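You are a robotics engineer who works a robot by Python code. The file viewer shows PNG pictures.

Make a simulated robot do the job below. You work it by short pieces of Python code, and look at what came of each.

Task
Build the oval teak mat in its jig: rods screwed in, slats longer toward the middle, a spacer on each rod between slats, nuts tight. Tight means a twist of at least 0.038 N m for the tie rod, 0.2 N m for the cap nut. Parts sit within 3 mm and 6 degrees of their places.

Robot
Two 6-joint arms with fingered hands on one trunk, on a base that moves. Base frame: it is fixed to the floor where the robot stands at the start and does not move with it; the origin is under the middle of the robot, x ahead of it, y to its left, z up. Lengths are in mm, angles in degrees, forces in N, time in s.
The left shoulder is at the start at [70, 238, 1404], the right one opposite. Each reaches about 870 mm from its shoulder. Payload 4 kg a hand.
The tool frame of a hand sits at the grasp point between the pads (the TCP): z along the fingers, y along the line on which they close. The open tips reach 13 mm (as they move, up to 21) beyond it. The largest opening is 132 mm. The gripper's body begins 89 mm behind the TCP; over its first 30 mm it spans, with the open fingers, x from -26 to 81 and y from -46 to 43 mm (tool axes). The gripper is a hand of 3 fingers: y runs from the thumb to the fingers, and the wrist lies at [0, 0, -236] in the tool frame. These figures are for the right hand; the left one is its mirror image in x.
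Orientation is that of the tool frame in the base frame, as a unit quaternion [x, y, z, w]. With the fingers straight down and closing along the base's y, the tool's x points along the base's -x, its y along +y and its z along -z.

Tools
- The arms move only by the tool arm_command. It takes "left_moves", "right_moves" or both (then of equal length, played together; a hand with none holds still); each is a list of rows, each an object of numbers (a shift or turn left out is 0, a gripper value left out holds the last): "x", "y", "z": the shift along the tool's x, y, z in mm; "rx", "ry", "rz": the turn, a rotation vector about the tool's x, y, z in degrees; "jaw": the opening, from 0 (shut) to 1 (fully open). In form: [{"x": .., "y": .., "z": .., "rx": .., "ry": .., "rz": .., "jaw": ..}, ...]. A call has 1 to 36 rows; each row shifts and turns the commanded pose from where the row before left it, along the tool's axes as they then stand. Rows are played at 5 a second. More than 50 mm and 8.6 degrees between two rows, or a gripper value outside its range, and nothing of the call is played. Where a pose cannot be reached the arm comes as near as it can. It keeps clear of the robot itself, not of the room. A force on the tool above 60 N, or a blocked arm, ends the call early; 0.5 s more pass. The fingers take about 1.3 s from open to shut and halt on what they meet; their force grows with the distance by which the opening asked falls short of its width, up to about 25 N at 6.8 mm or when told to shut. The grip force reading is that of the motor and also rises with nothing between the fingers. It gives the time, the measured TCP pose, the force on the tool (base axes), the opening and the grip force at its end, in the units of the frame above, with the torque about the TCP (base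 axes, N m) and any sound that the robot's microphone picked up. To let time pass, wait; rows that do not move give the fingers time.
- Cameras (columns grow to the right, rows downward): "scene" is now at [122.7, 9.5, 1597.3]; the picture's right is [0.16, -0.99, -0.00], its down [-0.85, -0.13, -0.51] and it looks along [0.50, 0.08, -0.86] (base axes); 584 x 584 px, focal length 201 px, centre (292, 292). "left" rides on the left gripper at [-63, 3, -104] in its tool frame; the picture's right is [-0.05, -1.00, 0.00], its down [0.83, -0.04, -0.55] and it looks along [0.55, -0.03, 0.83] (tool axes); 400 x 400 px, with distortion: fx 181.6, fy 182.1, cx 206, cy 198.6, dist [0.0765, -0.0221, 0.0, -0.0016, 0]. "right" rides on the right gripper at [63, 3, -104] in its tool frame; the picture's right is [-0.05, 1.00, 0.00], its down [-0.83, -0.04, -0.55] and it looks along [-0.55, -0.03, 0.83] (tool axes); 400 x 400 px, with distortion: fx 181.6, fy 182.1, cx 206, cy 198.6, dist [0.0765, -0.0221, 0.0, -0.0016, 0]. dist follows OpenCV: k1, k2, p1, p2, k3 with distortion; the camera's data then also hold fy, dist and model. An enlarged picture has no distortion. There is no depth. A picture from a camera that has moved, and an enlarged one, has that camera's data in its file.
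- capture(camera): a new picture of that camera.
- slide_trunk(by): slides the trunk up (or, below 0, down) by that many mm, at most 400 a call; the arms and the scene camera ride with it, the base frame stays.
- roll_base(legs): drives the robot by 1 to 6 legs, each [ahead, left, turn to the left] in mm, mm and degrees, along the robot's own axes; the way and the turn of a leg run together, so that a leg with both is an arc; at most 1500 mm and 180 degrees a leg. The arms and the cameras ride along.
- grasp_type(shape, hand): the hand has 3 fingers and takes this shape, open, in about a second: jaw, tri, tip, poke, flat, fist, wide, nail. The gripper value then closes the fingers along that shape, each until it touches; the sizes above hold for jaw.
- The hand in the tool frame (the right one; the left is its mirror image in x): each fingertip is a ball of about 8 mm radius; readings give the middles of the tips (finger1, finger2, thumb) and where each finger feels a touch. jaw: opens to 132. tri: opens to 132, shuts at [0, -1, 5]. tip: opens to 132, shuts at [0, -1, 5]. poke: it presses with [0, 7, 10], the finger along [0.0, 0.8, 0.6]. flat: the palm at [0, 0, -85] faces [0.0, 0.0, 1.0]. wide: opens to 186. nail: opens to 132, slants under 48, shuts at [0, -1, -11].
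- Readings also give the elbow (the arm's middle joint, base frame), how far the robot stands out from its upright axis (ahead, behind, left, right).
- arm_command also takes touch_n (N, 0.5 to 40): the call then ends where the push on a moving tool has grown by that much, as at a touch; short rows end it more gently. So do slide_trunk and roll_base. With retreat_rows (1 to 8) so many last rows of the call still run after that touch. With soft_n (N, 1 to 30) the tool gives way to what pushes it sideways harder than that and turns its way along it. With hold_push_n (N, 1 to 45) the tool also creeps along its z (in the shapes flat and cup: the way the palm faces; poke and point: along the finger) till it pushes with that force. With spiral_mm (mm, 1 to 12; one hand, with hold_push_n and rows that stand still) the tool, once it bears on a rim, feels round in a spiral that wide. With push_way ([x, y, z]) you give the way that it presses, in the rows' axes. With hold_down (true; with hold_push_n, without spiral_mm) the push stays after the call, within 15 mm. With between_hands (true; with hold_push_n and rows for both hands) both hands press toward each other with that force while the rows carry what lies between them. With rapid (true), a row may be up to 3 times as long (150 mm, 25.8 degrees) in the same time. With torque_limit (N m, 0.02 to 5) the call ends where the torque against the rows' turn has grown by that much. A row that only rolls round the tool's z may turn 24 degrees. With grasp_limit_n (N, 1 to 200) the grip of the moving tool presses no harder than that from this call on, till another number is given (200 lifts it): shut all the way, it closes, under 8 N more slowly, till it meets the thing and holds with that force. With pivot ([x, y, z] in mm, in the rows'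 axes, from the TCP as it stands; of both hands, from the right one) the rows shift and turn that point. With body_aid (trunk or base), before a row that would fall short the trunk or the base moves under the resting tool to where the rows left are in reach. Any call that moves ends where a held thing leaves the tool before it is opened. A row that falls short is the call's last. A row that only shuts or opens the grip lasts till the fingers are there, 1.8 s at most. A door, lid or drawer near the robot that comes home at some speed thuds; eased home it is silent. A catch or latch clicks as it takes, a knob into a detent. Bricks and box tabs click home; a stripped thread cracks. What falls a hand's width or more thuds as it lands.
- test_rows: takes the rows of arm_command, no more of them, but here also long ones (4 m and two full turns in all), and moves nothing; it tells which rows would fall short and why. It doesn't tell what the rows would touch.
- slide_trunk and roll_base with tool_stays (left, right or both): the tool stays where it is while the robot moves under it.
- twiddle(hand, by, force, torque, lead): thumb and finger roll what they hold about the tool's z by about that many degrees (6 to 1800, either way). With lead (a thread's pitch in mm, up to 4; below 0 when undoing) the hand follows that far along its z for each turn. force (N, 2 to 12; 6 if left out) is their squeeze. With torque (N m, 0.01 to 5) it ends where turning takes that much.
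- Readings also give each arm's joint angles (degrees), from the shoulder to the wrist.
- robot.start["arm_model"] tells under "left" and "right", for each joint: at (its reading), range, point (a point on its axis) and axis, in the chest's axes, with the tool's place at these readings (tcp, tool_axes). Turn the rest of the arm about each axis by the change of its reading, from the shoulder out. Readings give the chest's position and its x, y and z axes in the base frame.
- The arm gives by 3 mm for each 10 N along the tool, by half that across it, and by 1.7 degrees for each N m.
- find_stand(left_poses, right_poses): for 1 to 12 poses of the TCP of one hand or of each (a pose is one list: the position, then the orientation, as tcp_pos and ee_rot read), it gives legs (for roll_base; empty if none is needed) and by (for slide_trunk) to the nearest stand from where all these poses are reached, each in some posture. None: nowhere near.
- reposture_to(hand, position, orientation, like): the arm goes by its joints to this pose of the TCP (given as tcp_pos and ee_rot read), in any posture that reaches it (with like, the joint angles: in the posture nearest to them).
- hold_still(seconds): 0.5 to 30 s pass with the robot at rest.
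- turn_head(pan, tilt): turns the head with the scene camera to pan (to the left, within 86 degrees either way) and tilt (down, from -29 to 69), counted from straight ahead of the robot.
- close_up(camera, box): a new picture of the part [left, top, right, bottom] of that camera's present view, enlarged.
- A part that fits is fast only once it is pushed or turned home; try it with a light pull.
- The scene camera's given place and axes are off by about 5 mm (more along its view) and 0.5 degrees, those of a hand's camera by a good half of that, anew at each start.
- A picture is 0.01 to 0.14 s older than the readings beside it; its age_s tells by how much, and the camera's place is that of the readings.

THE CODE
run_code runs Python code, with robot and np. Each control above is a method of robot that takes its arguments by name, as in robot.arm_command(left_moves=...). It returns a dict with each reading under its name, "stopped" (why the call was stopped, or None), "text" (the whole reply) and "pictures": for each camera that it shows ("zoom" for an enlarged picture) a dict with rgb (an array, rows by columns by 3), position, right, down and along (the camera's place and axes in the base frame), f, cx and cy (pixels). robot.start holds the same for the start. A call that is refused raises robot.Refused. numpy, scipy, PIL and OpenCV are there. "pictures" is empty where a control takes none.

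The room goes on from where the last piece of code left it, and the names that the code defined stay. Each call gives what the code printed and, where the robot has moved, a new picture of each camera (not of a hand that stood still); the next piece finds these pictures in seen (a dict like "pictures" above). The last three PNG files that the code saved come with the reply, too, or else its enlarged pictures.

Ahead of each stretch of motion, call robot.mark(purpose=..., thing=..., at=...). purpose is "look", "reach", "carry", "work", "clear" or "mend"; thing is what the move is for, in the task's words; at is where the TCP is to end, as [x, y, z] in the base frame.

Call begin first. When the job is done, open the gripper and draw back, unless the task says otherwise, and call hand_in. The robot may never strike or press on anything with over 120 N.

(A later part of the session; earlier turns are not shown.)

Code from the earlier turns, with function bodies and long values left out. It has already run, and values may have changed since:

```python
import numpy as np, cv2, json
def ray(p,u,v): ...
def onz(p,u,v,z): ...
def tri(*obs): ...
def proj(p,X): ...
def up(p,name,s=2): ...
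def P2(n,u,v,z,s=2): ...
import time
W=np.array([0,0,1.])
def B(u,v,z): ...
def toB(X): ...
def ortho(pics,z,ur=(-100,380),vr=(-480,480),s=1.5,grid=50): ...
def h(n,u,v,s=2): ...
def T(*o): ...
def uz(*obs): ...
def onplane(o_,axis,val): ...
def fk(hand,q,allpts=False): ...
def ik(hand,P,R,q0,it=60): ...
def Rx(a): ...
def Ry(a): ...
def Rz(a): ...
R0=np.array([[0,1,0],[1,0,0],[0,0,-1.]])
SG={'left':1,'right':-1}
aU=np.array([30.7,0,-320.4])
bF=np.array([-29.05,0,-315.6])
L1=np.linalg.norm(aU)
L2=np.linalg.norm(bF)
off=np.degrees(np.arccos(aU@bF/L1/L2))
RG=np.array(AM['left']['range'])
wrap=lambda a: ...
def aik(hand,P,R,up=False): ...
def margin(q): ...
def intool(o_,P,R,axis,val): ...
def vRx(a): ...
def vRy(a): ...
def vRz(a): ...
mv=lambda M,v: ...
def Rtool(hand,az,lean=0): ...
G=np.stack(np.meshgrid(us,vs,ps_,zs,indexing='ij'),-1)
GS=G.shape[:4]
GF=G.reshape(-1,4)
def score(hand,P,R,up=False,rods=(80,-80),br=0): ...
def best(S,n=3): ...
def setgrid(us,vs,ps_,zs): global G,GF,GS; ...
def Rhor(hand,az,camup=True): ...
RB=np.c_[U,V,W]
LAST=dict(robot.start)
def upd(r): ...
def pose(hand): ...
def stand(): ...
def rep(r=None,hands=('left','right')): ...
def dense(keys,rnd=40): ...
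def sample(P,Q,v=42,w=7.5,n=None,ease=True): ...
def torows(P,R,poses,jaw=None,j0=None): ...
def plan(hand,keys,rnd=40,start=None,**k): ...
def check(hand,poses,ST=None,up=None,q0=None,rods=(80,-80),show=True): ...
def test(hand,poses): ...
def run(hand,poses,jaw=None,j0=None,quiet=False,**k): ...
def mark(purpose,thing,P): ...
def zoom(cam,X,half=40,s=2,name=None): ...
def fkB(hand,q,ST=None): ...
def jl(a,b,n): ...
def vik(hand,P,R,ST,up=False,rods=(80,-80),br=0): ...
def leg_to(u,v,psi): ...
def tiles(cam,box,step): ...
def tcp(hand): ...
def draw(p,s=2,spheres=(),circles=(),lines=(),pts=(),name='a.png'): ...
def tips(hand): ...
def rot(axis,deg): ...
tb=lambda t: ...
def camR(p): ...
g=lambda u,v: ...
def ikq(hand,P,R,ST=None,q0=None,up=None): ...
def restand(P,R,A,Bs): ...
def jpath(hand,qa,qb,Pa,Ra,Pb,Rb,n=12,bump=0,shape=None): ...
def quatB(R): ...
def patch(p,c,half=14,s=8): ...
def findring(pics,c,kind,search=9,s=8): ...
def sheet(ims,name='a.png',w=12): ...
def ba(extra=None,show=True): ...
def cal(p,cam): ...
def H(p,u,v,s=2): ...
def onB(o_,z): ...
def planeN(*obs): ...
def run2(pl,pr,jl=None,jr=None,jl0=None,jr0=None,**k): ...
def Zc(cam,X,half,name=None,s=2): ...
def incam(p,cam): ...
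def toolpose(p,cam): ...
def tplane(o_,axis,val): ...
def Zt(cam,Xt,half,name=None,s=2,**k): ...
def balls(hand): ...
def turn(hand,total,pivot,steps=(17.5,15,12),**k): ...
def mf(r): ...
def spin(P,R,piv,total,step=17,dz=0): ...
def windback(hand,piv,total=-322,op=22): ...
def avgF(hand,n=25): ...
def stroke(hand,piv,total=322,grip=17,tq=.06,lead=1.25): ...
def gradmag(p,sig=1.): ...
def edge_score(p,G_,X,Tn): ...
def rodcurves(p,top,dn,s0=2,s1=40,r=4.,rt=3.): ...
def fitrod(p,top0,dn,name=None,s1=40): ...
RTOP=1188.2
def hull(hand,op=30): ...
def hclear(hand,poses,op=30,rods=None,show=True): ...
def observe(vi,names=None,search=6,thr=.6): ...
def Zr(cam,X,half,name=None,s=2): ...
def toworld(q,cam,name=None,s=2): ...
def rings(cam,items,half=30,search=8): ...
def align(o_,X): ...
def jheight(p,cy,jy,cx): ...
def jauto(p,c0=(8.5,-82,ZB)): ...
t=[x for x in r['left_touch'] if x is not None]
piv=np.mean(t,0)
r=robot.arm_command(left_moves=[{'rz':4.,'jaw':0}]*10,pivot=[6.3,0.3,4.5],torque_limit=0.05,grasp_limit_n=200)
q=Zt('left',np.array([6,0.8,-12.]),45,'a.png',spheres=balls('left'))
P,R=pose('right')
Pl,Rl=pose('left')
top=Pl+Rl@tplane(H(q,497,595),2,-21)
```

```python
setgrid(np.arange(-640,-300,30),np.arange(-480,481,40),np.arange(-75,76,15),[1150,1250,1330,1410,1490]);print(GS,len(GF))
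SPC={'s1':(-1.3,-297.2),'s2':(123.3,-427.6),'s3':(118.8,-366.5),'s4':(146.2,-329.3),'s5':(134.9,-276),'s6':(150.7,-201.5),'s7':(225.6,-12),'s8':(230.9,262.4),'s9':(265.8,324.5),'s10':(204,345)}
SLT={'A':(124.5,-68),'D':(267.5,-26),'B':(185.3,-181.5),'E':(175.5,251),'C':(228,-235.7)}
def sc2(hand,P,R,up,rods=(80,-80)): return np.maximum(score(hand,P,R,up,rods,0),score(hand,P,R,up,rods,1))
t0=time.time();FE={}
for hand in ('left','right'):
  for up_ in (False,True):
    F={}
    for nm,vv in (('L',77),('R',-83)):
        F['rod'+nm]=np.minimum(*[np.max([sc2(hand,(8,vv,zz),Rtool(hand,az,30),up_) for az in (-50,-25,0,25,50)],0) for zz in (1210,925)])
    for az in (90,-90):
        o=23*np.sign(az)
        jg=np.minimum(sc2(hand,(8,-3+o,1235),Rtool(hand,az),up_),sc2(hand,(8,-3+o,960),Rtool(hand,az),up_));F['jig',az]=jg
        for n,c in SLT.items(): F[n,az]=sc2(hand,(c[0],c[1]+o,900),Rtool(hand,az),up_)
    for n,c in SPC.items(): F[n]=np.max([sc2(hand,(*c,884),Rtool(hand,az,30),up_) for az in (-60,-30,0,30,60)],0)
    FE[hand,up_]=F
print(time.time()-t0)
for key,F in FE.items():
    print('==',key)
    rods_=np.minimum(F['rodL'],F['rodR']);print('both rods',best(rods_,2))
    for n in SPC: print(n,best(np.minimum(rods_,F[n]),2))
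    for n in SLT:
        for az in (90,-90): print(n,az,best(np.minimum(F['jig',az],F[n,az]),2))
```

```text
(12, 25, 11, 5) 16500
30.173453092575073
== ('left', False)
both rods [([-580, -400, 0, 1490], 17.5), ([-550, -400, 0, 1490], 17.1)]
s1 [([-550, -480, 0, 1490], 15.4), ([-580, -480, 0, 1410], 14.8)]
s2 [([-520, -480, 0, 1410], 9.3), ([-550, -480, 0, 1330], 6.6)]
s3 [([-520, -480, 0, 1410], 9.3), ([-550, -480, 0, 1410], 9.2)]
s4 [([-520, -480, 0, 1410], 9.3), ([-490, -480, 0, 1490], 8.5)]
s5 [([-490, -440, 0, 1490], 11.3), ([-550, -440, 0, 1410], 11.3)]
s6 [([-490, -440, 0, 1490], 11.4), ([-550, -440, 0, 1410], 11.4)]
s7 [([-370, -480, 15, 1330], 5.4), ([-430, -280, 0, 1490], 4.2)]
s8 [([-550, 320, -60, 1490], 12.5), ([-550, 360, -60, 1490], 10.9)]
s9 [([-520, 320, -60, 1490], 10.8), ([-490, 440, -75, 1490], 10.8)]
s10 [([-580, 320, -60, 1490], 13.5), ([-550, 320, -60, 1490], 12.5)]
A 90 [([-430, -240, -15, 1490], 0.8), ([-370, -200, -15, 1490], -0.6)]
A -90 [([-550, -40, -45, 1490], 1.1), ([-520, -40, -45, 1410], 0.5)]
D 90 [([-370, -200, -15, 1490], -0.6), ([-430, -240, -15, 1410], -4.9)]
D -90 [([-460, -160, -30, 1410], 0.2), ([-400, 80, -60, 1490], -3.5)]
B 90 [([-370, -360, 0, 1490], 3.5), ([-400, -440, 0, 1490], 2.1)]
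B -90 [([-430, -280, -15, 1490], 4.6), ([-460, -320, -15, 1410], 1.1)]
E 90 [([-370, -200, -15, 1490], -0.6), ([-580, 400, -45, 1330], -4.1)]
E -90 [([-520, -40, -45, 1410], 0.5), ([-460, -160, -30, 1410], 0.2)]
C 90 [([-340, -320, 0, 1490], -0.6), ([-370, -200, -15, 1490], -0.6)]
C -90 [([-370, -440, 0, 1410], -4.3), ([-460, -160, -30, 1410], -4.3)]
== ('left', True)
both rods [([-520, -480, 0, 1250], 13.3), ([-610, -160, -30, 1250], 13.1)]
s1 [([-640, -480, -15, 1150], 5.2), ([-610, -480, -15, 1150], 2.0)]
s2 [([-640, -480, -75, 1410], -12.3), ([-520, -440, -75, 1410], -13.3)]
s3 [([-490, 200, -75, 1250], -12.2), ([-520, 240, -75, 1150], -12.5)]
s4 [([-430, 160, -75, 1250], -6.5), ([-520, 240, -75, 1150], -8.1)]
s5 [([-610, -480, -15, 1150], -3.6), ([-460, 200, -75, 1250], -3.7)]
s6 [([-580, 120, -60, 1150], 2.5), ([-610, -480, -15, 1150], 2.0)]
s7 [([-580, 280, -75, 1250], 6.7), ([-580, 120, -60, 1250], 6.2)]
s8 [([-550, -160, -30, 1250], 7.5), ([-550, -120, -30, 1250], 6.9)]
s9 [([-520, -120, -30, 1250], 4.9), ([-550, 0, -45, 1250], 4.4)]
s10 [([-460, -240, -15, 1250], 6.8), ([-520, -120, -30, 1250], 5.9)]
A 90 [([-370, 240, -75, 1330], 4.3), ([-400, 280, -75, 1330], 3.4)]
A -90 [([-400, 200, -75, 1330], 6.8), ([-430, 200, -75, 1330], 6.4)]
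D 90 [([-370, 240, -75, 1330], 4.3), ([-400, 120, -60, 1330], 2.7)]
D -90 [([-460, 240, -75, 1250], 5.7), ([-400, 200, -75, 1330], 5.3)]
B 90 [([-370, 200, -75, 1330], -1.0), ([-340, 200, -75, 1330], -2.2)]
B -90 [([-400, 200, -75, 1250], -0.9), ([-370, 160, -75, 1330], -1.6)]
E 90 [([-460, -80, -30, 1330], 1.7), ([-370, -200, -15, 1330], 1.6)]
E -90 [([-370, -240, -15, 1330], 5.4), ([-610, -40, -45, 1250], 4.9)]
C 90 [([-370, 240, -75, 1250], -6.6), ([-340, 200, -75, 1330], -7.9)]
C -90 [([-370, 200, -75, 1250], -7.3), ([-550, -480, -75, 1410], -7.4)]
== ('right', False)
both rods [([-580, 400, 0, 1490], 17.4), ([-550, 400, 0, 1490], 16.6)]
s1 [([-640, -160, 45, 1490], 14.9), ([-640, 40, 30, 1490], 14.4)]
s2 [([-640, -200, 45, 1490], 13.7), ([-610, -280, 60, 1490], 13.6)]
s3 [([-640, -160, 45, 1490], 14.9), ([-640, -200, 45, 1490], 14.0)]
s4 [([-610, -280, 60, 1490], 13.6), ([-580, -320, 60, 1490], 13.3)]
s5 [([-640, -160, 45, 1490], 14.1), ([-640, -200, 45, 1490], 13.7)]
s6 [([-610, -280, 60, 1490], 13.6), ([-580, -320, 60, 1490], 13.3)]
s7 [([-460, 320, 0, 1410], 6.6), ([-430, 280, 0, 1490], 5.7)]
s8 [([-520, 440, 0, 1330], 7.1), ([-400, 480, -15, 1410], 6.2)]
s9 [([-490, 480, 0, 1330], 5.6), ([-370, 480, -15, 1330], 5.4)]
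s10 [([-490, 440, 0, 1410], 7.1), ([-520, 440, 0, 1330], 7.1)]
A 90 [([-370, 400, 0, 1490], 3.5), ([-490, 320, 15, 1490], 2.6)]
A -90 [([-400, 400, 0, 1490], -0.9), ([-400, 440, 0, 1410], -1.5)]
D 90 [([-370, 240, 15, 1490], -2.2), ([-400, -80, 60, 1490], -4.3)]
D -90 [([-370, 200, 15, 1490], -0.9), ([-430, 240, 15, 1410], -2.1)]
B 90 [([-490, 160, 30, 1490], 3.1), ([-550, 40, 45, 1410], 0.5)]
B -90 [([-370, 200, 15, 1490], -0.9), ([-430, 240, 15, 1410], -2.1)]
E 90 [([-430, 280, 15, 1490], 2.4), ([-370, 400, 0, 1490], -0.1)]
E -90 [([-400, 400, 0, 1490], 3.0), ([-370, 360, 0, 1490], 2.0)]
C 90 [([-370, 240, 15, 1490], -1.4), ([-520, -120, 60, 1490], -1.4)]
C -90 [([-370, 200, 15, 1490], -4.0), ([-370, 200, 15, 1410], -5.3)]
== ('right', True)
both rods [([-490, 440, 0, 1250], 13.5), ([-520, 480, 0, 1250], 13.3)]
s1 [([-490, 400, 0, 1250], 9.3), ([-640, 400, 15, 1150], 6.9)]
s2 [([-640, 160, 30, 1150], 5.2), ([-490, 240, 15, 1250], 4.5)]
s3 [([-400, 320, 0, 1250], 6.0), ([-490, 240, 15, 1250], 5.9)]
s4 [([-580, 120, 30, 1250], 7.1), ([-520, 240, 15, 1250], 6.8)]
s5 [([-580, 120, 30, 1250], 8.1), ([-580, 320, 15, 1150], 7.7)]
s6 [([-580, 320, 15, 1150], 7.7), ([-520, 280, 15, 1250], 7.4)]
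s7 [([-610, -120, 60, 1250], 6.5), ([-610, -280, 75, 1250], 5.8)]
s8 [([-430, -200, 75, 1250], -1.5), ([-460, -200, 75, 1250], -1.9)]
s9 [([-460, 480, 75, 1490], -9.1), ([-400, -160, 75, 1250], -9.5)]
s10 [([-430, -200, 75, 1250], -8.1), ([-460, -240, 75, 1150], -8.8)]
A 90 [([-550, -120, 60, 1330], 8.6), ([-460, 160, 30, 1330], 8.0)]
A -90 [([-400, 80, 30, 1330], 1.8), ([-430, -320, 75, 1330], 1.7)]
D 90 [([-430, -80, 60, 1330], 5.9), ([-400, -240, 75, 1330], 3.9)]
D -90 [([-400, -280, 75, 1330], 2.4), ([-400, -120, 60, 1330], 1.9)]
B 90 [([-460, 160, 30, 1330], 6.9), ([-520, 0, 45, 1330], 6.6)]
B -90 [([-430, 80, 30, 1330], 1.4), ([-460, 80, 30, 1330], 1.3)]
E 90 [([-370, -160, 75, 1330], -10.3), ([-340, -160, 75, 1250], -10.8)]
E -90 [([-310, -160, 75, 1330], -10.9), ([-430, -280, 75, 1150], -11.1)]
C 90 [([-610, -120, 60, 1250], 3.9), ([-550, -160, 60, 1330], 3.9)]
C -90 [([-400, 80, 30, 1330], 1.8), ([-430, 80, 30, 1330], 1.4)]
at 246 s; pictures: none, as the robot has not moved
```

```python
def Rsp(hand,az,th=32):
    """lean about the line thumb - camera-side finger; az: where the fingers point"""
    s=1 if hand=='right' else -1;f=np.array([-.947*s,.321,0]);f/=np.linalg.norm(f);zt=np.array([0,0,1.]);t=np.radians(th)
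    upv=np.sin(t)*f-np.cos(t)*zt;fw=np.cos(t)*f+np.sin(t)*zt
    d=np.array([np.cos(np.radians(az)),np.sin(np.radians(az)),0])
    return np.c_[d,np.cross(W,d),W]@np.c_[fw,np.cross(upv,fw),upv].T
PIN={'right':np.array([6.2,.2,4.5]),'left':np.array([-6.2,.2,4.5])}
def Psp(hand,X,az,th=32):
    R=Rsp(hand,az,th);return np.array(X,float)-R@PIN[hand],R
print(Rsp('right',0),Rtool('right',0,32))
def search(hand,up_,spn,sln,azs=(-60,-40,-20,0,20,40,60),pick_az={}):
    F={}
    for nm,vv in (('L',77),('R',-83)):
        F['top'+nm]=np.max([sc2(hand,*Psp(hand,(8,vv,1210),az),up_) for az in azs],0)
        F['bot'+nm]=np.max([sc2(hand,*Psp(hand,(8,vv,925),az),up_) for az in azs],0)
    for az in (90,-90):
        o=21*np.sign(az)
        F['jt',az]=sc2(hand,(8,-3+o,1232),Rtool(hand,az),up_);F['jb',az]=sc2(hand,(8,-3+o,960),Rtool(hand,az),up_)
        for n in sln: c=SLT[n];F[n,az]=sc2(hand,(c[0],c[1]+o,902),Rtool(hand,az),up_)
    for n in spn: F[n]=np.max([sc2(hand,*Psp(hand,(*SPC[n],880),az),up_) for az in pick_az.get(n,azs)],0)
    return F
setgrid(np.arange(-640,-300,20),np.arange(-300,301,20),np.arange(-75,1,7.5),[1170,1210,1250,1290,1330,1370,1410,1450,1490]);print(len(GF))
t0=time.time()
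FLu=search('left',True,['s8','s9','s10','s7'],['E'],pick_az={'s8':(-15,0,15),'s9':(-20,0,20)});print(time.time()-t0)
F=FLu
sp=np.min([F[k] for k in ('topL','topR','botL','botR','s8','s9','s10')],0)
for az in (90,-90):
    sl=np.min([F[k,az] for k in ('jt','jb','E')],0)
    print(az,'fixed trunk',best(np.minimum(sp,sl),4));print('  trunk by job',best(np.minimum(sp.max(3),sl.max(3)),4))
    print('  trunk free',best(np.min([F[k].max(3) for k in ('topL','topR','botL','botR','s8','s9','s10',('jt',az),('jb',az),('E',az))],0),4))
```

```text
[[-0.8   0.27  0.53]
 [ 0.32  0.95  0.  ]
 [-0.5   0.17 -0.85]] [[-0.85 -0.    0.53]
 [-0.    1.    0.  ]
 [-0.53  0.   -0.85]]
52173
18.69744300842285
90 fixed trunk [([-500, -100, -30, 1290], 1.0), ([-580, 40, -45, 1290], 0.9), ([-620, 220, -60, 1290], 0.6), ([-620, 140, -52, 1290], 0.6)]
  trunk by job [([-480, -160, -22], 1.5), ([-500, -100, -30], 1.0), ([-520, -100, -30], 0.9), ([-580, 40, -45], 0.9)]
  trunk free [([-460, -260, -15], 3.9), ([-460, -280, -15], 3.9), ([-520, -220, -22], 3.9), ([-420, -240, -15], 3.9)]
-90 fixed trunk [([-640, 280, -67, 1290], 0.2), ([-620, 100, -52, 1290], 0.1), ([-640, 180, -60, 1290], -0.7), ([-620, 0, -45, 1250], -0.7)]
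  trunk by job [([-640, 280, -67], 0.2), ([-620, 100, -52], 0.1), ([-480, -200, -22], -0.6), ([-500, -120, -30], -0.7)]
  trunk free [([-400, -300, -7], 7.7), ([-460, -260, -15], 7.6), ([-440, -260, -15], 7.1), ([-520, -200, -22], 7.0)]
at 246 s; pictures: none, as the robot has not moved
```

```python
np.set_printoptions(linewidth=200)
def at(F,u,v,p,keys=None):
    i=np.abs(G[:,0,0,0,0]-u).argmin();j=np.abs(G[0,:,0,0,1]-v).argmin();k=np.abs(G[0,0,:,0,2]-p).argmin();print('stand',G[i,j,k,0,:3],'z',G[0,0,0,:,3])
    for n in keys or F: print('  %-12s'%str(n),F[n][i,j,k].round().astype(int))
at(FLu,-460,-260,-15);at(FLu,-500,-100,-30)
FLd=search('left',False,['s8','s9','s10','s7'],['E'],pick_az={'s8':(-15,0,15),'s9':(-20,0,20)})
F=FLd
sp=np.min([F[k] for k in ('topL','topR','botL','botR','s8','s9','s10')],0)
print('spacers',best(sp,4))
for az in (90,-90):
    sl=np.min([F[k,az] for k in ('jt','jb','E')],0)
    print(az,'fixed trunk',best(np.minimum(sp,sl),4));print('  trunk by job',best(np.minimum(sp.max(3),sl.max(3)),4))
    print('  trunk free',best(np.min([F[k].max(3) for k in ('topL','topR','botL','botR','s8','s9','s10',('jt',az),('jb',az),('E',az))],0),4))
```

```text
stand [-460. -260.  -15.] z [1170. 1210. 1250. 1290. 1330. 1370. 1410. 1450. 1490.]
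  topL         [ 9 14  8 10  7  5  5  5  7]
  botL         [  5   7  10   9   9   3  -2 -14 -27]
  topR         [ 13  14   8   1  -2 -10  -8  -9  -3]
  botR         [ -9  -3   0   6   9   0  -9 -18 -26]
  ('jt', 90)   [-2  2  8 14 14 10  7  5  6]
  ('jb', 90)   [ -2  -1  -1   1   2   3   4  -5 -13]
  ('E', 90)    [ 10   3  -6 -16 -28 -99 -99 -99 -99]
  ('jt', -90)  [-10  -7  -4   0   4   8  11  12  12]
  ('jb', -90)  [  8   8   8   8   4   0  -3  -7 -14]
  ('E', -90)   [ 13   9   1  -8 -18 -29 -99 -99 -99]
  s8           [  6   8   7  -4 -16 -27 -40 -60 -99]
  s9           [  9  -1 -12 -23 -39 -99 -99 -99 -99]
  s10          [ 10   8   6  -8 -20 -32 -48 -99 -99]
  s7           [ -1  -1   2  -1  -8 -16 -24 -32 -41]
stand [-500. -100.  -30.] z [1170. 1210. 1250. 1290. 1330. 1370. 1410. 1450. 1490.]
  topL         [14  8  4  1  1 -1 -2 -1  0]
  botL         [ -1   1   2   3   4  -2  -2 -15 -26]
  topR         [-3  3 10 10  7  5  2  4  6]
  botR         [  3   3   2   1   2  -3 -11 -19 -27]
  ('jt', 90)   [-8 -5  0  4  9 13 15 14 14]
  ('jb', 90)   [ -2  -1   0   1   2   3   0  -6 -14]
  ('E', 90)    [ -4   0   3   6  -1 -14 -27 -41 -99]
  ('jt', -90)  [-17 -15 -12  -9  -7  -5  -3  -2  -2]
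  ('jb', -90)  [ -2  -2  -3  -4  -7  -9 -12 -14 -17]
  ('E', -90)   [  2   4   6   9   0 -12 -23 -35 -50]
  s8           [-99 -99 -99   3   0 -15 -27 -38 -51]
  s9           [-99 -99   2   3 -12 -25 -39 -56 -99]
  s10          [-99   0   3   6   0 -13 -29 -41 -56]
  s7           [  8   8   5   0  -7 -15 -23 -31 -40]
spacers [([-580, 300, -60, 1450], 11.4), ([-540, 300, -60, 1490], 9.9), ([-600, 300, -52, 1410], 9.8), ([-580, 260, -52, 1450], 9.5)]
90 fixed trunk [([-540, 80, -52, 1490], -4.1), ([-580, 160, -60, 1490], -4.2), ([-520, 20, -45, 1490], -4.2), ([-600, 160, -60, 1450], -4.5)]
  trunk by job [([-540, 80, -52], -4.1), ([-580, 160, -60], -4.2), ([-520, 20, -45], -4.2), ([-500, -120, -30], -4.4)]
  trunk free [([-480, -280, -15], 1.7), ([-560, -140, -30], -0.0), ([-600, -80, -37], -0.6), ([-640, -20, -45], -1.0)]
-90 fixed trunk [([-560, 280, -75, 1490], -1.3), ([-560, 180, -67, 1490], -2.2), ([-580, 260, -75, 1450], -2.5), ([-520, 260, -75, 1490], -3.0)]
  trunk by job [([-560, 280, -75], -1.3), ([-560, 180, -67], -2.2), ([-580, 260, -75], -2.5), ([-580, 300, -37], -2.7)]
  trunk free [([-600, 280, -37], 4.0), ([-620, 260, -37], 3.7), ([-600, 300, -37], 3.7), ([-580, 300, -37], 3.5)]
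at 246 s; pictures: none, as the robot has not moved
```

```python
def showq(hand,ST,items,up_=True):
    ST=np.array(ST,float)[None]
    for n,(P,R) in items.items():
        c=[vik(hand,np.array(P,float),R,ST,up_,(77,-83),br) for br in (0,1)]
        print('%-10s'%n,' | '.join('%s m%.0f c%.0f'%(x[0][0][[0,1,3,4,5,6]].round().astype(int),x[1][0],x[2][0]) for x in c))
def itemsL(az=90):
    h='left';o=21*np.sign(az);I={}
    for nm,vv in (('L',77),('R',-83)):
        for a in (-40,0,40):
            I['top%s%d'%(nm,a)]=Psp(h,(8,vv,1210),a);I['bot%s%d'%(nm,a)]=Psp(h,(8,vv,925),a)
    for n in ('s8','s9','s10'): I[n]=Psp(h,(*SPC[n],880),0)
    I['jt']=((8,-3+o,1232),Rtool(h,az));I['jb']=((8,-3+o,960),Rtool(h,az));I['E']=((175.5,251+o,902),Rtool(h,az))
    return I
print(RG);showq('left',(-490,-110,-30,1280),itemsL())
```

```text
[[ -66.  170.]
 [ -23.  147.]
 [   0.    0.]
 [   2.  144.]
 [-164.  164.]
 [-115.  115.]
 [-172.  172.]]
topL-40    [ 43  90 138 102 -93 -30] m-99 c117 | [ 43  90 138 -78  93 150] m-99 c117
botL-40    [-45  90 137  19 -44  -3] m-99 c83 | [ -45   90  137 -161   44  177] m-99 c83
topL0      [  40   90  147   91 -109   10] m-99 c117 | [  40   90  147  -89  109 -170] m-99 c117
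botL0      [-43  90 145  19 -72  34] m-99 c69 | [ -43   90  145 -161   72 -146] m-99 c69
topL40     [ 15 141 141 106 -75  42] m3 c117 | [  15  141  141  -74   75 -138] m3 c117
botL40     [-51 143 140  48 -59 102] m4 c39 | [ -51  143  140 -132   59  -78] m4 c39
topR-40    [ 14 143 140 120 -35 -37] m4 c117 | [ 14 143 140 -60  35 143] m4 c117
botR-40    [-51 145 139   0 -40  65] m2 c39 | [ -51  145  139 -180   40 -115] m-16 c39
topR0      [  9 194 139 175 -22 -36] m-47 c-18 | [  9 194 139  -5  22 144] m-47 c-18
botR0      [-53 194 138  21 -38 131] m-47 c63 | [ -53  194  138 -159   38  -49] m-47 c63
topR40     [  0 210 126 179 -44   2] m-63 c-55 | [   0  210  126   -1   44 -178] m-63 c-55
botR40     [-51 209 125  99 -14 103] m-62 c76 | [-51 209 125 -81  14 -77] m-62 c76
s8         [-36  90  86  63 -27 -22] m-99 c117 | [ -36   90   86 -117   27  158] m-99 c117
s9         [-52 101  68 124 -14 -72] m0 c117 | [-52 101  68 -56  14 108] m0 c117
s10        [-45  90  81  68 -18 -26] m-99 c117 | [ -45   90   81 -112   18  154] m-99 c117
jt         [  8 140 119 139 -75  49] m7 c117 | [   8  140  119  -41   75 -131] m7 c117
jb         [-32 125 128  95 -44  76] m13 c-3 | [ -32  125  128  -85   44 -104] m13 c-3
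E          [-46 107  72 121 -52   8] m3 c117 | [ -46  107   72  -59   52 -172] m0 c117
at 246 s; pictures: none, as the robot has not moved
```

```python
setgrid(np.arange(-660,-300,20),np.arange(-340,441,20),np.arange(-7.5,76,7.5),[1130,1190,1250,1290,1330,1370,1410,1450,1490]);print(len(GF))
t0=time.time();SR=['s1','s2','s3','s4','s5','s6','s7']
FRu=search('right',True,SR,['A','B','C','D']);FRd=search('right',False,SR,['A','B','C','D']);print(time.time()-t0)
for nm,F in (('up',FRu),('down',FRd)):
    print('=====',nm)
    sp=np.min([F[k] for k in ['topL','topR','botL','botR']+SR[:6]],0);print('spacers 1-6',best(sp,4))
    for az in (90,-90):
        for n in 'ABCD':
            sl=np.min([F[k,az] for k in ('jt','jb',n)],0);fr=np.min([F[k,az].max(3) for k in ('jt','jb',n)],0)
            print(n,az,'fixed',best(sl,2),'| free',best(fr,2),'| free+spacers',best(np.minimum(fr,sp.max(3)),2))
```

```text
77760
95.48599934577942
===== up
spacers 1-6 [([-340, 360, -7, 1190], 2.2), ([-420, 340, 0, 1190], 2.1), ([-480, 340, 7, 1130], -0.2), ([-360, 360, -7, 1190], -0.2)]
A 90 fixed [([-500, -60, 52, 1330], 9.3), ([-520, -140, 60, 1330], 9.2)] | free [([-500, 100, 37], 9.5), ([-460, 160, 30], 9.5)] | free+spacers [([-480, 340, 7], -0.2), ([-460, 340, 7], -1.4)]
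B 90 fixed [([-520, 80, 37, 1290], 7.5), ([-540, 80, 37, 1290], 7.4)] | free [([-440, 220, 22], 9.5), ([-500, 140, 30], 9.4)] | free+spacers [([-380, 340, 0], -2.0), ([-660, -140, 52], -2.1)]
C 90 fixed [([-500, 80, 37, 1290], 7.1), ([-460, 140, 30, 1290], 6.8)] | free [([-440, 220, 22], 9.5), ([-500, 140, 30], 9.4)] | free+spacers [([-360, 320, 0], -4.6), ([-540, 20, 37], -4.8)]
D 90 fixed [([-460, -180, 67, 1290], 7.8), ([-420, -160, 67, 1330], 7.8)] | free [([-440, -100, 60], 9.8), ([-460, -20, 52], 9.8)] | free+spacers [([-540, 20, 37], -8.6), ([-500, 80, 30], -8.6)]
A -90 fixed [([-440, -220, 67, 1370], 3.1), ([-440, -80, 52, 1370], 3.1)] | free [([-380, 400, 0], 3.6), ([-380, 380, 0], 3.6)] | free+spacers [([-480, 340, 7], -0.3), ([-480, 320, 7], -1.1)]
B -90 fixed [([-480, -40, 45, 1370], 2.4), ([-440, 40, 37, 1370], 2.4)] | free [([-360, 340, 0], 3.3), ([-420, 300, 7], 3.3)] | free+spacers [([-400, 300, 0], -1.8), ([-380, 340, 0], -2.0)]
C -90 fixed [([-500, -100, 52, 1370], 2.2), ([-420, 80, 30, 1330], 2.0)] | free [([-480, 40, 37], 3.1), ([-500, 40, 37], 3.1)] | free+spacers [([-620, -80, 45], -4.4), ([-360, 320, 0], -4.6)]
D -90 fixed [([-380, -240, 75, 1370], 3.5), ([-400, -200, 67, 1330], 3.1)] | free [([-380, -160, 67], 4.4), ([-380, -240, 75], 4.3)] | free+spacers [([-540, 20, 37], -5.2), ([-500, 80, 30], -6.2)]
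===== down
spacers 1-6 [([-600, -260, 52, 1490], 16.4), ([-620, -300, 52, 1450], 16.0), ([-600, -280, 52, 1490], 15.7), ([-600, -320, 60, 1490], 15.6)]
A 90 fixed [([-440, 380, 7, 1490], 4.9), ([-380, 420, 0, 1490], 4.6)] | free [([-380, 420, 0], 5.6), ([-480, 440, 7], 5.4)] | free+spacers [([-640, -200, 67], 1.3), ([-660, -200, 67], 1.1)]
B 90 fixed [([-460, 80, 37, 1490], 4.1), ([-440, 140, 30, 1490], 4.1)] | free [([-640, 60, 45], 6.4), ([-600, 40, 45], 5.5)] | free+spacers [([-580, -340, 45], 2.1), ([-640, -200, 67], 1.3)]
C 90 fixed [([-460, 80, 37, 1490], 4.1), ([-440, 140, 30, 1450], 3.0)] | free [([-540, 100, 37], 5.1), ([-500, 160, 30], 4.6)] | free+spacers [([-640, -200, 67], 1.3), ([-580, 40, 45], 0.2)]
D 90 fixed [([-460, 20, 45, 1490], 1.5), ([-480, 160, 30, 1410], 0.4)] | free [([-460, 20, 45], 1.5), ([-460, 140, 30], 1.4)] | free+spacers [([-560, 100, 37], -3.1), ([-560, -260, 75], -3.1)]
A -90 fixed [([-340, 440, -7, 1490], 1.2), ([-400, 440, 0, 1450], 0.5)] | free [([-340, 440, -7], 1.2), ([-480, 440, 7], 0.9)] | free+spacers [([-540, 120, 30], -1.9), ([-520, 120, 30], -1.9)]
B -90 fixed [([-360, 260, 7, 1490], 0.8), ([-360, 260, 7, 1450], 0.1)] | free [([-340, 320, 0], 2.2), ([-400, 300, 7], 1.3)] | free+spacers [([-540, 120, 30], -1.9), ([-520, 120, 30], -1.9)]
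C -90 fixed [([-400, 220, 15, 1410], -2.1), ([-380, 200, 15, 1450], -2.2)] | free [([-320, 300, 0], 1.1), ([-380, 280, 7], 1.0)] | free+spacers [([-540, 120, 30], -1.9), ([-520, 120, 30], -1.9)]
D -90 fixed [([-340, 340, 0, 1410], 0.3), ([-360, 260, 7, 1450], 0.0)] | free [([-340, 320, 0], 2.2), ([-360, 340, 0], 1.8)] | free+spacers [([-460, 160, 22], -4.3), ([-560, -60, 52], -5.0)]
at 246 s; pictures: none, as the robot has not moved
```

```python
def search2(hand,up_,spn,sln,azs=range(-180,180,30),pick_az={}):
    F={};A_={}
    def mx(n,X,azl):
        S=np.array([sc2(hand,*Psp(hand,X,az),up_) for az in azl]);F[n]=S.max(0);A_[n]=S;return S
    for nm,vv,bad in (('L',77,90),('R',-83,-90)):
        azl=[a for a in azs if abs(wrap(a-bad))>=30]
        a=mx('top'+nm,(8,vv,1210),azl);b=mx('bot'+nm,(8,vv,960),azl);F['rod'+nm]=np.minimum(a,b).max(0);A_['az'+nm]=azl
    for az in (90,-90):
        o=21*np.sign(az)
        F['jt',az]=sc2(hand,(8,-3+o,1230),Rtool(hand,az),up_);F['jb',az]=sc2(hand,(8,-3+o,1010 if hand=='right' else 960),Rtool(hand,az),up_)
        for n in sln: c=SLT[n];F[n,az]=sc2(hand,(c[0],c[1]+o,902),Rtool(hand,az),up_)
    for n in spn: mx(n,(*SPC[n],880),pick_az.get(n,azs))
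    return F,A_
setgrid(np.arange(-640,-320,20),np.arange(-300,401,20),np.arange(0,76,7.5),[1210,1250,1290,1330,1370]);print(len(GF))
t0=time.time();FRu,ARu=search2('right',True,SR,['A','B','C','D']);print(time.time()-t0)
F=FRu
sp=np.min([F[k] for k in ['rodL','rodR']+SR[:6]],0);print('spacers 1-6',best(sp,4))
for az in (90,):
    for n in ['A','B','C','D','ABC','ABCD']:
        sl=np.min([F[k,az] for k in ['jt','jb']+list(n)],0);print(n,az,'fixed',best(sl,2),'| with spacers',best(np.minimum(sl,sp),3))
```

```text
31680
27.97076392173767
spacers 1-6 [([-520, 240, 15, 1210], 6.3), ([-380, 300, 0, 1250], 5.7), ([-500, 220, 15, 1250], 5.3), ([-580, 180, 22, 1210], 5.2)]
A 90 fixed [([-520, -60, 52, 1330], 10.6), ([-520, -140, 60, 1330], 10.4)] | with spacers [([-380, 300, 7, 1290], 2.1), ([-460, 200, 22, 1290], 1.9), ([-540, 160, 30, 1250], 1.8)]
B 90 fixed [([-560, 100, 37, 1250], 7.9), ([-520, 80, 37, 1290], 7.5)] | with spacers [([-380, 300, 7, 1290], 2.1), ([-460, 200, 22, 1290], 1.9), ([-540, 160, 30, 1250], 1.8)]
C 90 fixed [([-460, 140, 30, 1290], 7.1), ([-500, 80, 37, 1290], 7.1)] | with spacers [([-380, 240, 15, 1290], -0.2), ([-340, 280, 7, 1290], -0.2), ([-360, 300, 7, 1250], -0.8)]
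D 90 fixed [([-460, -180, 67, 1290], 8.2), ([-480, -260, 75, 1250], 7.1)] | with spacers [([-460, 220, 22, 1250], -3.8), ([-480, 220, 22, 1210], -4.5), ([-440, 200, 22, 1290], -6.2)]
ABC 90 fixed [([-460, 140, 30, 1290], 6.2), ([-540, 0, 45, 1290], 5.2)] | with spacers [([-380, 240, 15, 1290], -0.2), ([-340, 280, 7, 1290], -0.2), ([-360, 300, 7, 1250], -0.8)]
ABCD 90 fixed [([-460, 140, 30, 1250], -0.3), ([-500, 160, 30, 1210], -0.5)] | with spacers [([-460, 220, 22, 1250], -3.8), ([-480, 220, 22, 1210], -4.5), ([-440, 200, 22, 1290], -6.2)]
at 246 s; pictures: none, as the robot has not moved
```

```python
RODS={'L':np.array([6.3,76.7]),'R':np.array([8.5,-82.5])}
STK=[914.8]
def vik2(hand,P,R,ST,up=False,top=None):
    """both wrist branches: q (2,N,7), margin (2,N), clearance (N)"""
    top=STK[0] if top is None else top
    s=SG[hand];N=len(ST);Rb=vRz(np.radians(ST[:,2]));Rbt=Rb.transpose(0,2,1);c0=np.c_[ST[:,0],ST[:,1],ST[:,3]];P=np.array(P,float)
    sh=np.array([69.5,237.7*s,.6]);wrB=P-236.3*R[:,2];wr=mv(Rbt,wrB-c0);w=wr-sh;d=np.linalg.norm(w,axis=1)
    c=(d*d-L1*L1-L2*L2)/(2*L1*L2);bad=np.abs(c)>1
    j4=np.arccos(np.clip(c,-1,1))+np.radians(off)
    p=aU+mv(vRy(-j4),bF);sj=-s*w[:,1]/p[:,2];bad|=np.abs(sj)>1
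    j2=np.arcsin(np.clip(sj,-1,1))
    if up: j2=np.pi-j2
    p2=mv(vRx(s*j2),p);j1=np.arctan2(w[:,2],w[:,0])-np.arctan2(p2[:,2],p2[:,0])
    Ru=vRy(-j1)@vRx(s*j2);Rf=Ru@vRy(-j4);M=Rf.transpose(0,2,1)@Rbt@(R@R0.T)
    b=np.degrees(np.arccos(np.clip(M[:,2,2],-1,1)));a=np.degrees(np.arctan2(M[:,1,2],M[:,0,2]));g=np.degrees(np.arctan2(M[:,2,1],-M[:,2,0]))
    Q=[];MM=[]
    for br in (0,1):
        q=np.c_[wrap(np.degrees(j1)),np.degrees(j2),0*b,np.degrees(j4),s*wrap(a+180*br),-b*(1-2*br),s*wrap(g+180*br)]
        m=np.minimum(q-RG[:,0],RG[:,1]-q);m[:,2]=99;m[:,3]=np.minimum(m[:,3],(q[:,3]-22)*.6);m[:,1]=np.minimum(m[:,1],(np.abs(q[:,1]-90)-10)*.5)
        m=np.minimum(m.min(1),(q[:,1]-np.interp(q[:,0],[20,30,40,50,60,75],[-10,-13,-16,-18,-20,-22.5]))*1.5);m[bad]=-99;Q.append(q);MM.append(m)
    el=sh+mv(Ru,aU);elB=c0+mv(Rb,el);shB=c0+mv(Rb,np.tile(sh,(N,1)))
    pts=[(shB+(elB-shB)*t,r) for t,r in ((.5,45),(.7,55),(.85,60),(1,66))]+[(elB+(wrB-elB)*t,r) for t,r in ((.15,58),(.3,52),(.45,48),(.6,42),(.75,45),(.88,48))]
    cl=np.full(N,999.);mx=lambda x:np.maximum(0,x)
    for X,r in pts:
        for c in RODS.values(): cl=np.minimum(cl,np.sqrt((X[:,0]-c[0])**2+(X[:,1]-c[1])**2+mx(X[:,2]-RTOP)**2)-r-4)
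        cl=np.minimum(cl,np.sqrt(mx(-65-X[:,0])**2+mx(np.abs(X[:,1])-460)**2+mx(X[:,2]-910)**2)-r)
        cl=np.minimum(cl,np.sqrt(mx(np.abs(X[:,0]-8)-10)**2+mx(np.abs(X[:,1]+3)-192)**2+mx(X[:,2]-top)**2)-r)
    for X,r in [(el+(wr-el)*t,55) for t in (0,.5,1)]+[(wr+(mv(Rbt,P-c0)-wr)*t,55) for t in (.5,1)]:
        cl=np.minimum(cl,np.sqrt(mx(np.abs(X[:,0]-20)-110)**2+mx(np.abs(X[:,1])-140)**2+mx(X[:,2]-280)**2)-r)
    ps=np.radians(ST[:,2]);cl=np.minimum(cl,-65-(ST[:,0]+240*np.abs(np.cos(ps))+200*np.abs(np.sin(ps))))
    return np.array(Q),np.array(MM),cl
def sc3(hand,P,R,up=False,top=None):
    q,m,cl=vik2(hand,P,R,GF,up,top);return np.minimum(m.max(0),cl/4).reshape(GS)
setgrid(np.arange(-680,-320,20),np.arange(-380,441,20),np.arange(0,76,7.5),[1250,1330,1410,1450,1490]);print(len(GF))
h='right';t0=time.time();F={}
ZK=lambda k:914.8+52*(k-1)   # top of the stack before layer k
azs=(-30,0,30,55)
for nm in 'LR':
    c=RODS[nm];azl=(-60,-30,0,30,55) if nm=='L' else (-30,0,30,60,90)
    tp_=np.array([sc3(h,*Psp(h,(*c,1208),a)) for a in azl])
    for k in (2,3,4,5): F['rod',nm,k]=np.minimum(tp_,np.array([sc3(h,*Psp(h,(*c,ZK(k)+9),a)) for a in azl])).max(0)
for n in SR: F[n]=np.max([sc3(h,*Psp(h,(*SPC[n],880),a),top=1071 if n=='s7' else 1019) for a in (-30,0,30,60,90,120)],0)
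for az in (90,-90):
    o=21*np.sign(az);F['jt',az]=sc3(h,(8,-3+o,1228),Rtool(h,az))
    for k,n in zip((2,3,4,5),'ADBC'):
        c=SLT[n];F['jb',k,az]=sc3(h,(8,-3+o,ZK(k)+45),Rtool(h,az));F[n,az]=sc3(h,(c[0],c[1]+o,902),Rtool(h,az),top=ZK(k))
print(time.time()-t0);FRd=F
for az in (90,-90):
  for k,n in zip((2,3,4,5),'ADBC'):
    jig=np.minimum(F['jt',az],F['jb',k,az]);sl=np.minimum(jig,F[n,az]);rd=np.minimum(F['rod','L',k],F['rod','R',k])
    print(n,az,'jig',best(jig,1),'pick',best(F[n,az],1),'fixed',best(sl,2),'trunk',best(np.minimum(jig.max(3),F[n,az].max(3)),2))
    s2_=np.sort(np.array([F[s] for s in SR[:6]]),0)[-4]
    print('    with spacers fixed',best(np.min([sl,rd,s2_],0),2),'trunk',best(np.min([jig.max(3),F[n,az].max(3),np.minimum(rd,s2_).max(3)],0),2))
```

```text
41580
17.391404151916504
A 90 jig [([-680, 320, 30, 1490], 6.9)] pick [([-380, -260, 75, 1410], 14.9)] fixed [([-380, 420, 0, 1490], 5.7), ([-440, 380, 7, 1490], 5.3)] trunk [([-560, -120, 60], 5.7), ([-380, 420, 0], 5.7)]
    with spacers fixed [([-560, -200, 67, 1490], -0.5), ([-540, -260, 75, 1490], -0.6)] trunk [([-600, -280, 75], -0.2), ([-660, -300, 75], -0.4)]
D 90 jig [([-680, 320, 30, 1490], 6.9)] pick [([-400, -320, 75, 1410], 19.9)] fixed [([-440, -240, 75, 1490], 5.4), ([-420, -160, 67, 1490], 4.3)] trunk [([-500, -260, 75], 6.4), ([-480, -180, 67], 5.8)]
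    with spacers fixed [([-460, -200, 67, 1490], -12.3), ([-400, -160, 67, 1490], -12.4)] trunk [([-540, -260, 75], -0.6), ([-520, -120, 60], -0.7)]
B 90 jig [([-680, 320, 30, 1490], 6.9)] pick [([-460, -300, 60, 1490], 24.2)] fixed [([-500, -260, 75, 1490], 6.4), ([-480, -180, 67, 1490], 5.8)] trunk [([-500, -260, 75], 6.4), ([-660, -100, 60], 6.1)]
    with spacers fixed [([-560, -200, 67, 1490], -0.5), ([-520, -120, 60, 1490], -0.7)] trunk [([-580, -380, 52], 3.3), ([-580, -340, 45], 1.6)]
C 90 jig [([-660, -240, 37, 1490], 7.8)] pick [([-480, -300, 52, 1410], 23.2)] fixed [([-500, -260, 75, 1490], 6.4), ([-480, -180, 67, 1490], 5.8)] trunk [([-500, -260, 75], 6.4), ([-480, -180, 67], 5.8)]
    with spacers fixed [([-540, -260, 75, 1490], -5.1), ([-520, -120, 60, 1490], -5.2)] trunk [([-560, -380, 52], 0.4), ([-560, -340, 45], 0.3)]
A -90 jig [([-680, 280, 30, 1490], 7.1)] pick [([-400, -320, 75, 1410], 16.4)] fixed [([-600, -160, 60, 1490], 4.2), ([-460, 40, 37, 1490], 4.1)] trunk [([-680, -300, 75], 5.6), ([-680, -220, 67], 5.5)]
    with spacers fixed [([-540, -320, 75, 1490], 1.4), ([-600, -80, 52, 1490], 1.2)] trunk [([-680, -220, 67], 3.8), ([-660, -220, 67], 3.6)]
D -90 jig [([-660, 440, 22, 1490], 7.4)] pick [([-440, -200, 60, 1410], 20.4)] fixed [([-440, -280, 75, 1490], 5.9), ([-400, -260, 75, 1490], 5.5)] trunk [([-520, -160, 60], 6.3), ([-540, -160, 60], 6.0)]
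    with spacers fixed [([-500, -300, 75, 1410], -6.4), ([-480, -220, 67, 1450], -9.4)] trunk [([-540, -320, 75], 1.4), ([-520, -240, 67], 0.0)]
B -90 jig [([-660, 440, 22, 1490], 7.4)] pick [([-460, -380, 60, 1450], 25.2)] fixed [([-520, -160, 60, 1490], 6.3), ([-560, -160, 60, 1490], 6.2)] trunk [([-600, -80, 52], 6.5), ([-660, -60, 52], 6.4)]
    with spacers fixed [([-540, -320, 75, 1490], 1.4), ([-520, -240, 67, 1490], 0.0)] trunk [([-680, -220, 67], 3.8), ([-660, -220, 67], 3.6)]
C -90 jig [([-680, 220, 0, 1490], 7.8)] pick [([-480, -260, 45, 1410], 24.0)] fixed [([-520, -160, 60, 1490], 6.3), ([-440, -280, 75, 1490], 5.9)] trunk [([-600, -80, 52], 6.4), ([-520, -160, 60], 6.3)]
    with spacers fixed [([-540, -320, 75, 1490], 1.4), ([-520, -240, 67, 1490], 0.0)] trunk [([-640, -220, 67], 2.0), ([-620, -80, 52], 1.8)]
at 246 s; pictures: none, as the robot has not moved
```

```python
setgrid(np.arange(-700,-380,15),np.arange(-100,481,15),np.arange(-90,-14,5),[1330,1370,1410,1450,1490]);print(len(GF))
h='left';t0=time.time();F={};AZ={}
for nm in 'LR':
    c=RODS[nm];azl=(-90,-70,-50,-30,-10,10,30) if nm=='L' else (-55,-35,-15,5,25,45)
    tp_=np.array([sc3(h,*Psp(h,(*c,1208),a)) for a in azl]);bt=np.array([sc3(h,*Psp(h,(*c,ZK(1)+9),a)) for a in azl])
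    F['rod',nm]=np.minimum(tp_.max(0),bt.max(0));F['top',nm]=tp_.max(0);F['bot',nm]=bt.max(0)
for n,azl in (('s8',(-15,0,15)),('s9',(-20,0,20)),('s10',(-90,-60,-30,0,30))): F[n]=np.max([sc3(h,*Psp(h,(*SPC[n],880),a)) for a in azl],0)
for az in (90,-90):
    o=21*np.sign(az);F['jt',az]=sc3(h,(8,-3+o,1228),Rtool(h,az))
    c=SLT['E'];F['jb',az]=sc3(h,(8,-3+o,ZK(1)+45),Rtool(h,az));F['E',az]=sc3(h,(c[0],c[1]+o,902),Rtool(h,az))
FLd=F;print(time.time()-t0)
sp=np.min([F[k] for k in (('rod','L'),('rod','R'),'s8','s9','s10')],0);print('spacers',best(sp,3))
for az in (90,-90):
    sl=np.min([F[k,az] for k in ('jt','jb','E')],0);fr=np.min([F[k,az].max(3) for k in ('jt','jb','E')],0)
    print(az,'slat fixed',best(sl,3),'trunk',best(fr,3));print('   all fixed',best(np.minimum(sl,sp),3),'trunk',best(np.minimum(fr,sp.max(3)),3))
```

```text
68640
12.483376026153564
spacers [([-565, 380, -60, 1450], 16.5), ([-535, 410, -70, 1490], 16.3), ([-550, 410, -65, 1450], 16.1)]
90 slat fixed [([-445, -100, -30, 1490], -1.3), ([-430, -100, -30, 1490], -1.4), ([-415, -100, -30, 1490], -1.4)] trunk [([-580, -100, -35], -0.4), ([-565, -100, -35], -0.6), ([-565, -85, -35], -0.7)]
   all fixed [([-595, 350, -40, 1330], -3.2), ([-610, 365, -45, 1330], -3.2), ([-625, 410, -55, 1330], -3.3)] trunk [([-655, 425, -80], -1.3), ([-670, 380, -75], -1.5), ([-640, 440, -80], -1.6)]
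-90 slat fixed [([-505, -70, -40, 1490], 5.7), ([-490, -70, -40, 1490], 5.0), ([-520, -25, -45, 1490], 4.3)] trunk [([-595, -100, -40], 6.4), ([-580, -40, -45], 6.3), ([-505, -70, -40], 5.7)]
   all fixed [([-580, 455, -65, 1330], 0.8), ([-610, 410, -60, 1330], 0.7), ([-565, 455, -90, 1490], 0.2)] trunk [([-625, 380, -60], 3.8), ([-610, 350, -50], 3.7), ([-610, 365, -55], 3.6)]
at 246 s; pictures: none, as the robot has not moved
```

```python
K=[('top','L'),('bot','L'),('top','R'),('bot','R'),'s8','s9','s10',('jt',-90),('jb',-90),('E',-90)]
for s_ in [(-625,380,-60),(-580,455,-65),(-505,-70,-40),(-595,-100,-40),(-580,200,-60),(-550,100,-50)]: at(FLd,*s_,keys=K)
```

```text
stand [-625.  380.  -60.] z [1330. 1370. 1410. 1450. 1490.]
  ('top', 'L') [ 6 12 17 18 20]
  ('bot', 'L') [26 27 27 27 27]
  ('top', 'R') [10 13 17 22 27]
  ('bot', 'R') [ 19  19  16  10 -99]
  s8           [ 20  19  14   3 -99]
  s9           [ 15  14   5 -99 -99]
  s10          [17 19 17 18  9]
  ('jt', -90)  [-6 -5 -3  0  4]
  ('jb', -90)  [  3   4 -99 -99 -99]
  ('E', -90)   [  6 -99 -99 -99 -99]
stand [-580.  455.  -65.] z [1330. 1370. 1410. 1450. 1490.]
  ('top', 'L') [ 4 10 15 20 22]
  ('bot', 'L') [27 27 27 27 27]
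  ('top', 'R') [13 16 20 24 29]
  ('bot', 'R') [ 18  15   9   2 -99]
  s8           [21 21 21 14  2]
  s9           [ 18  18  17  10 -99]
  s10          [17 19 21 20 18]
  ('jt', -90)  [1 0 2 5 8]
  ('jb', -90)  [  1 -99 -99 -99 -99]
  ('E', -90)   [ 16  10   0 -99 -99]
stand [-505.  -70.  -40.] z [1330. 1370. 1410. 1450. 1490.]
  ('top', 'L') [-99 -99 -99 -99 -99]
  ('bot', 'L') [ 6 12 19 22 23]
  ('top', 'R') [-21 -17 -12  -8  -4]
  ('bot', 'R') [ 9 15 21 21 22]
  s8           [-99   2   9  13  17]
  s9           [  0   7  10  11 -99]
  s10          [ 0  2  8 11 15]
  ('jt', -90)  [-30 -19  -8   1   6]
  ('jb', -90)  [-1  1  3  4  6]
  ('E', -90)   [-99   4   9  12  13]
stand [-595. -100.  -40.] z [1330. 1370. 1410. 1450. 1490.]
  ('top', 'L') [-99 -99 -99 -99 -99]
  ('bot', 'L') [-99   9  16  20  22]
  ('top', 'R') [  3   0 -13  -2   5]
  ('bot', 'R') [22 24 25 26 26]
  s8           [  8  11   6 -99 -99]
  s9           [-99 -99 -99 -99 -99]
  s10          [  5   9   2 -99 -99]
  ('jt', -90)  [-27 -17  -7   1   6]
  ('jb', -90)  [4 5 6 7 8]
  ('E', -90)   [  7 -99 -99 -99 -99]
stand [-580.  200.  -60.] z [1330. 1370. 1410. 1450. 1490.]
  ('top', 'L') [-34 -26 -19 -13  -7]
  ('bot', 'L') [16 20 23 24 24]
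  ('top', 'R') [-5  2  9 15 20]
  ('bot', 'R') [23 23 22 21 20]
  s8           [ 0  8 12 16 17]
  s9           [-1  7 11 14  3]
  s10          [ 3  1  8 13 16]
  ('jt', -90)  [-36 -31 -26 -21 -15]
  ('jb', -90)  [-1  1  1  2  3]
  ('E', -90)   [ 3  7 11 14  8]
stand [-550.   95.  -50.] z [1330. 1370. 1410. 1450. 1490.]
  ('top', 'L') [-31 -20 -10  -5  -2]
  ('bot', 'L') [13 19 22 25 25]
  ('top', 'R') [-8  0  7 13 14]
  ('bot', 'R') [20 20 20 20 21]
  s8           [-1  8 12 16 19]
  s9           [ 0  7 12 15  6]
  s10          [-99   4   8  13  17]
  ('jt', -90)  [-42 -37 -31 -26 -20]
  ('jb', -90)  [-5  1  3  4  4]
  ('E', -90)   [ 3  8 11 14 13]
at 246 s; pictures: none, as the robot has not moved
```

```python
setgrid(np.arange(-660,-400,15),np.arange(-200,481,15),np.arange(-90,-14,5),[1410,1450,1490]);print(len(GF))
h='left';t0=time.time();F={};AZ={}
for nm,bad in (('L',90),('R',-90)):
    c=RODS[nm];azl=[a for a in range(-180,180,15) if abs(wrap(a-bad))>=30]
    tp_=np.array([sc3(h,*Psp(h,(*c,1208),a)) for a in azl]);bt=np.array([sc3(h,*Psp(h,(*c,ZK(1)+9),a)) for a in azl])
    F['rod',nm]=np.minimum(tp_.max(0),bt.max(0));F['top',nm]=tp_.max(0);F['bot',nm]=bt.max(0);AZ[nm]=(azl,tp_,bt)
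for n,azl in (('s8',(-15,0,15)),('s9',(-20,0,20)),('s10',(-90,-60,-30,0,30))): F[n]=np.max([sc3(h,*Psp(h,(*SPC[n],880),a)) for a in azl],0)
for az in (90,-90):
    o=21*np.sign(az);F['jt',az]=sc3(h,(8,-3+o,1228),Rtool(h,az))
    c=SLT['E'];F['jb',az]=sc3(h,(8,-3+o,ZK(1)+55),Rtool(h,az));F['E',az]=sc3(h,(c[0],c[1]+o,902),Rtool(h,az))
FLd=F;print(time.time()-t0)
sp=np.min([F[k] for k in (('rod','L'),('rod','R'),'s8','s9','s10')],0);print('spacers',best(sp,3))
for az in (90,-90):
    sl=np.min([F[k,az] for k in ('jt','jb','E')],0);fr=np.min([F[k,az].max(3) for k in ('jt','jb','E')],0)
    print(az,'slat fixed',best(sl,3),'trunk',best(fr,3));print('   all fixed',best(np.minimum(sl,sp),5),'trunk',best(np.minimum(fr,sp.max(3)),3))
Pl,Rl=pose('left');zz=Zc('scene',Pl+np.array([0,0,150.]),48,'a.png')
C_,r_=hull('left',0);draw(zz,2,spheres=[(B(*(Pl+Rl@c)),rr) for c,rr in zip(C_,r_)],name='a.png')
Pr,Rr=pose('right');zz=Zc('scene',Pr-Rr[:,2]*130,36)
C_,r_=hull('right',20);draw(zz,2,spheres=[(B(*(Pr+Rr@c)),rr) for c,rr in zip(C_,r_)],name='b.png');
```

```text
39744
13.318847417831421
spacers [([-570, 400, -65, 1450], 16.4), ([-540, 385, -65, 1490], 16.3), ([-540, 415, -65, 1450], 16.2)]
90 slat fixed [([-420, -185, -20, 1490], 0.7), ([-450, -200, -20, 1450], 0.1), ([-450, -155, -25, 1490], 0.1)] trunk [([-465, -200, -20], 1.2), ([-450, -200, -20], 1.0), ([-435, -185, -20], 0.9)]
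   all fixed [([-435, -140, -25, 1490], -0.0), ([-465, -110, -30, 1490], -0.7), ([-450, -155, -25, 1450], -0.9), ([-420, -95, -30, 1490], -0.9), ([-495, -65, -35, 1490], -1.2)] trunk [([-405, -185, -20], 0.1), ([-450, -155, -25], 0.1), ([-435, -140, -25], -0.0)]
-90 slat fixed [([-480, -110, -35, 1490], 6.1), ([-435, -185, -25, 1490], 5.6), ([-465, -65, -40, 1490], 5.0)] trunk [([-480, -110, -35], 6.1), ([-480, -155, -30], 5.9), ([-540, -80, -40], 5.7)]
   all fixed [([-495, -65, -40, 1490], 1.4), ([-540, 25, -50, 1490], 1.0), ([-570, 430, -90, 1490], 1.0), ([-555, 445, -90, 1490], 1.0), ([-585, 280, -75, 1490], 0.8)] trunk [([-570, 460, -70], 2.1), ([-510, 400, -50], 2.1), ([-600, 475, -80], 1.8)]
at 246 s; pictures: a.png, b.png
```

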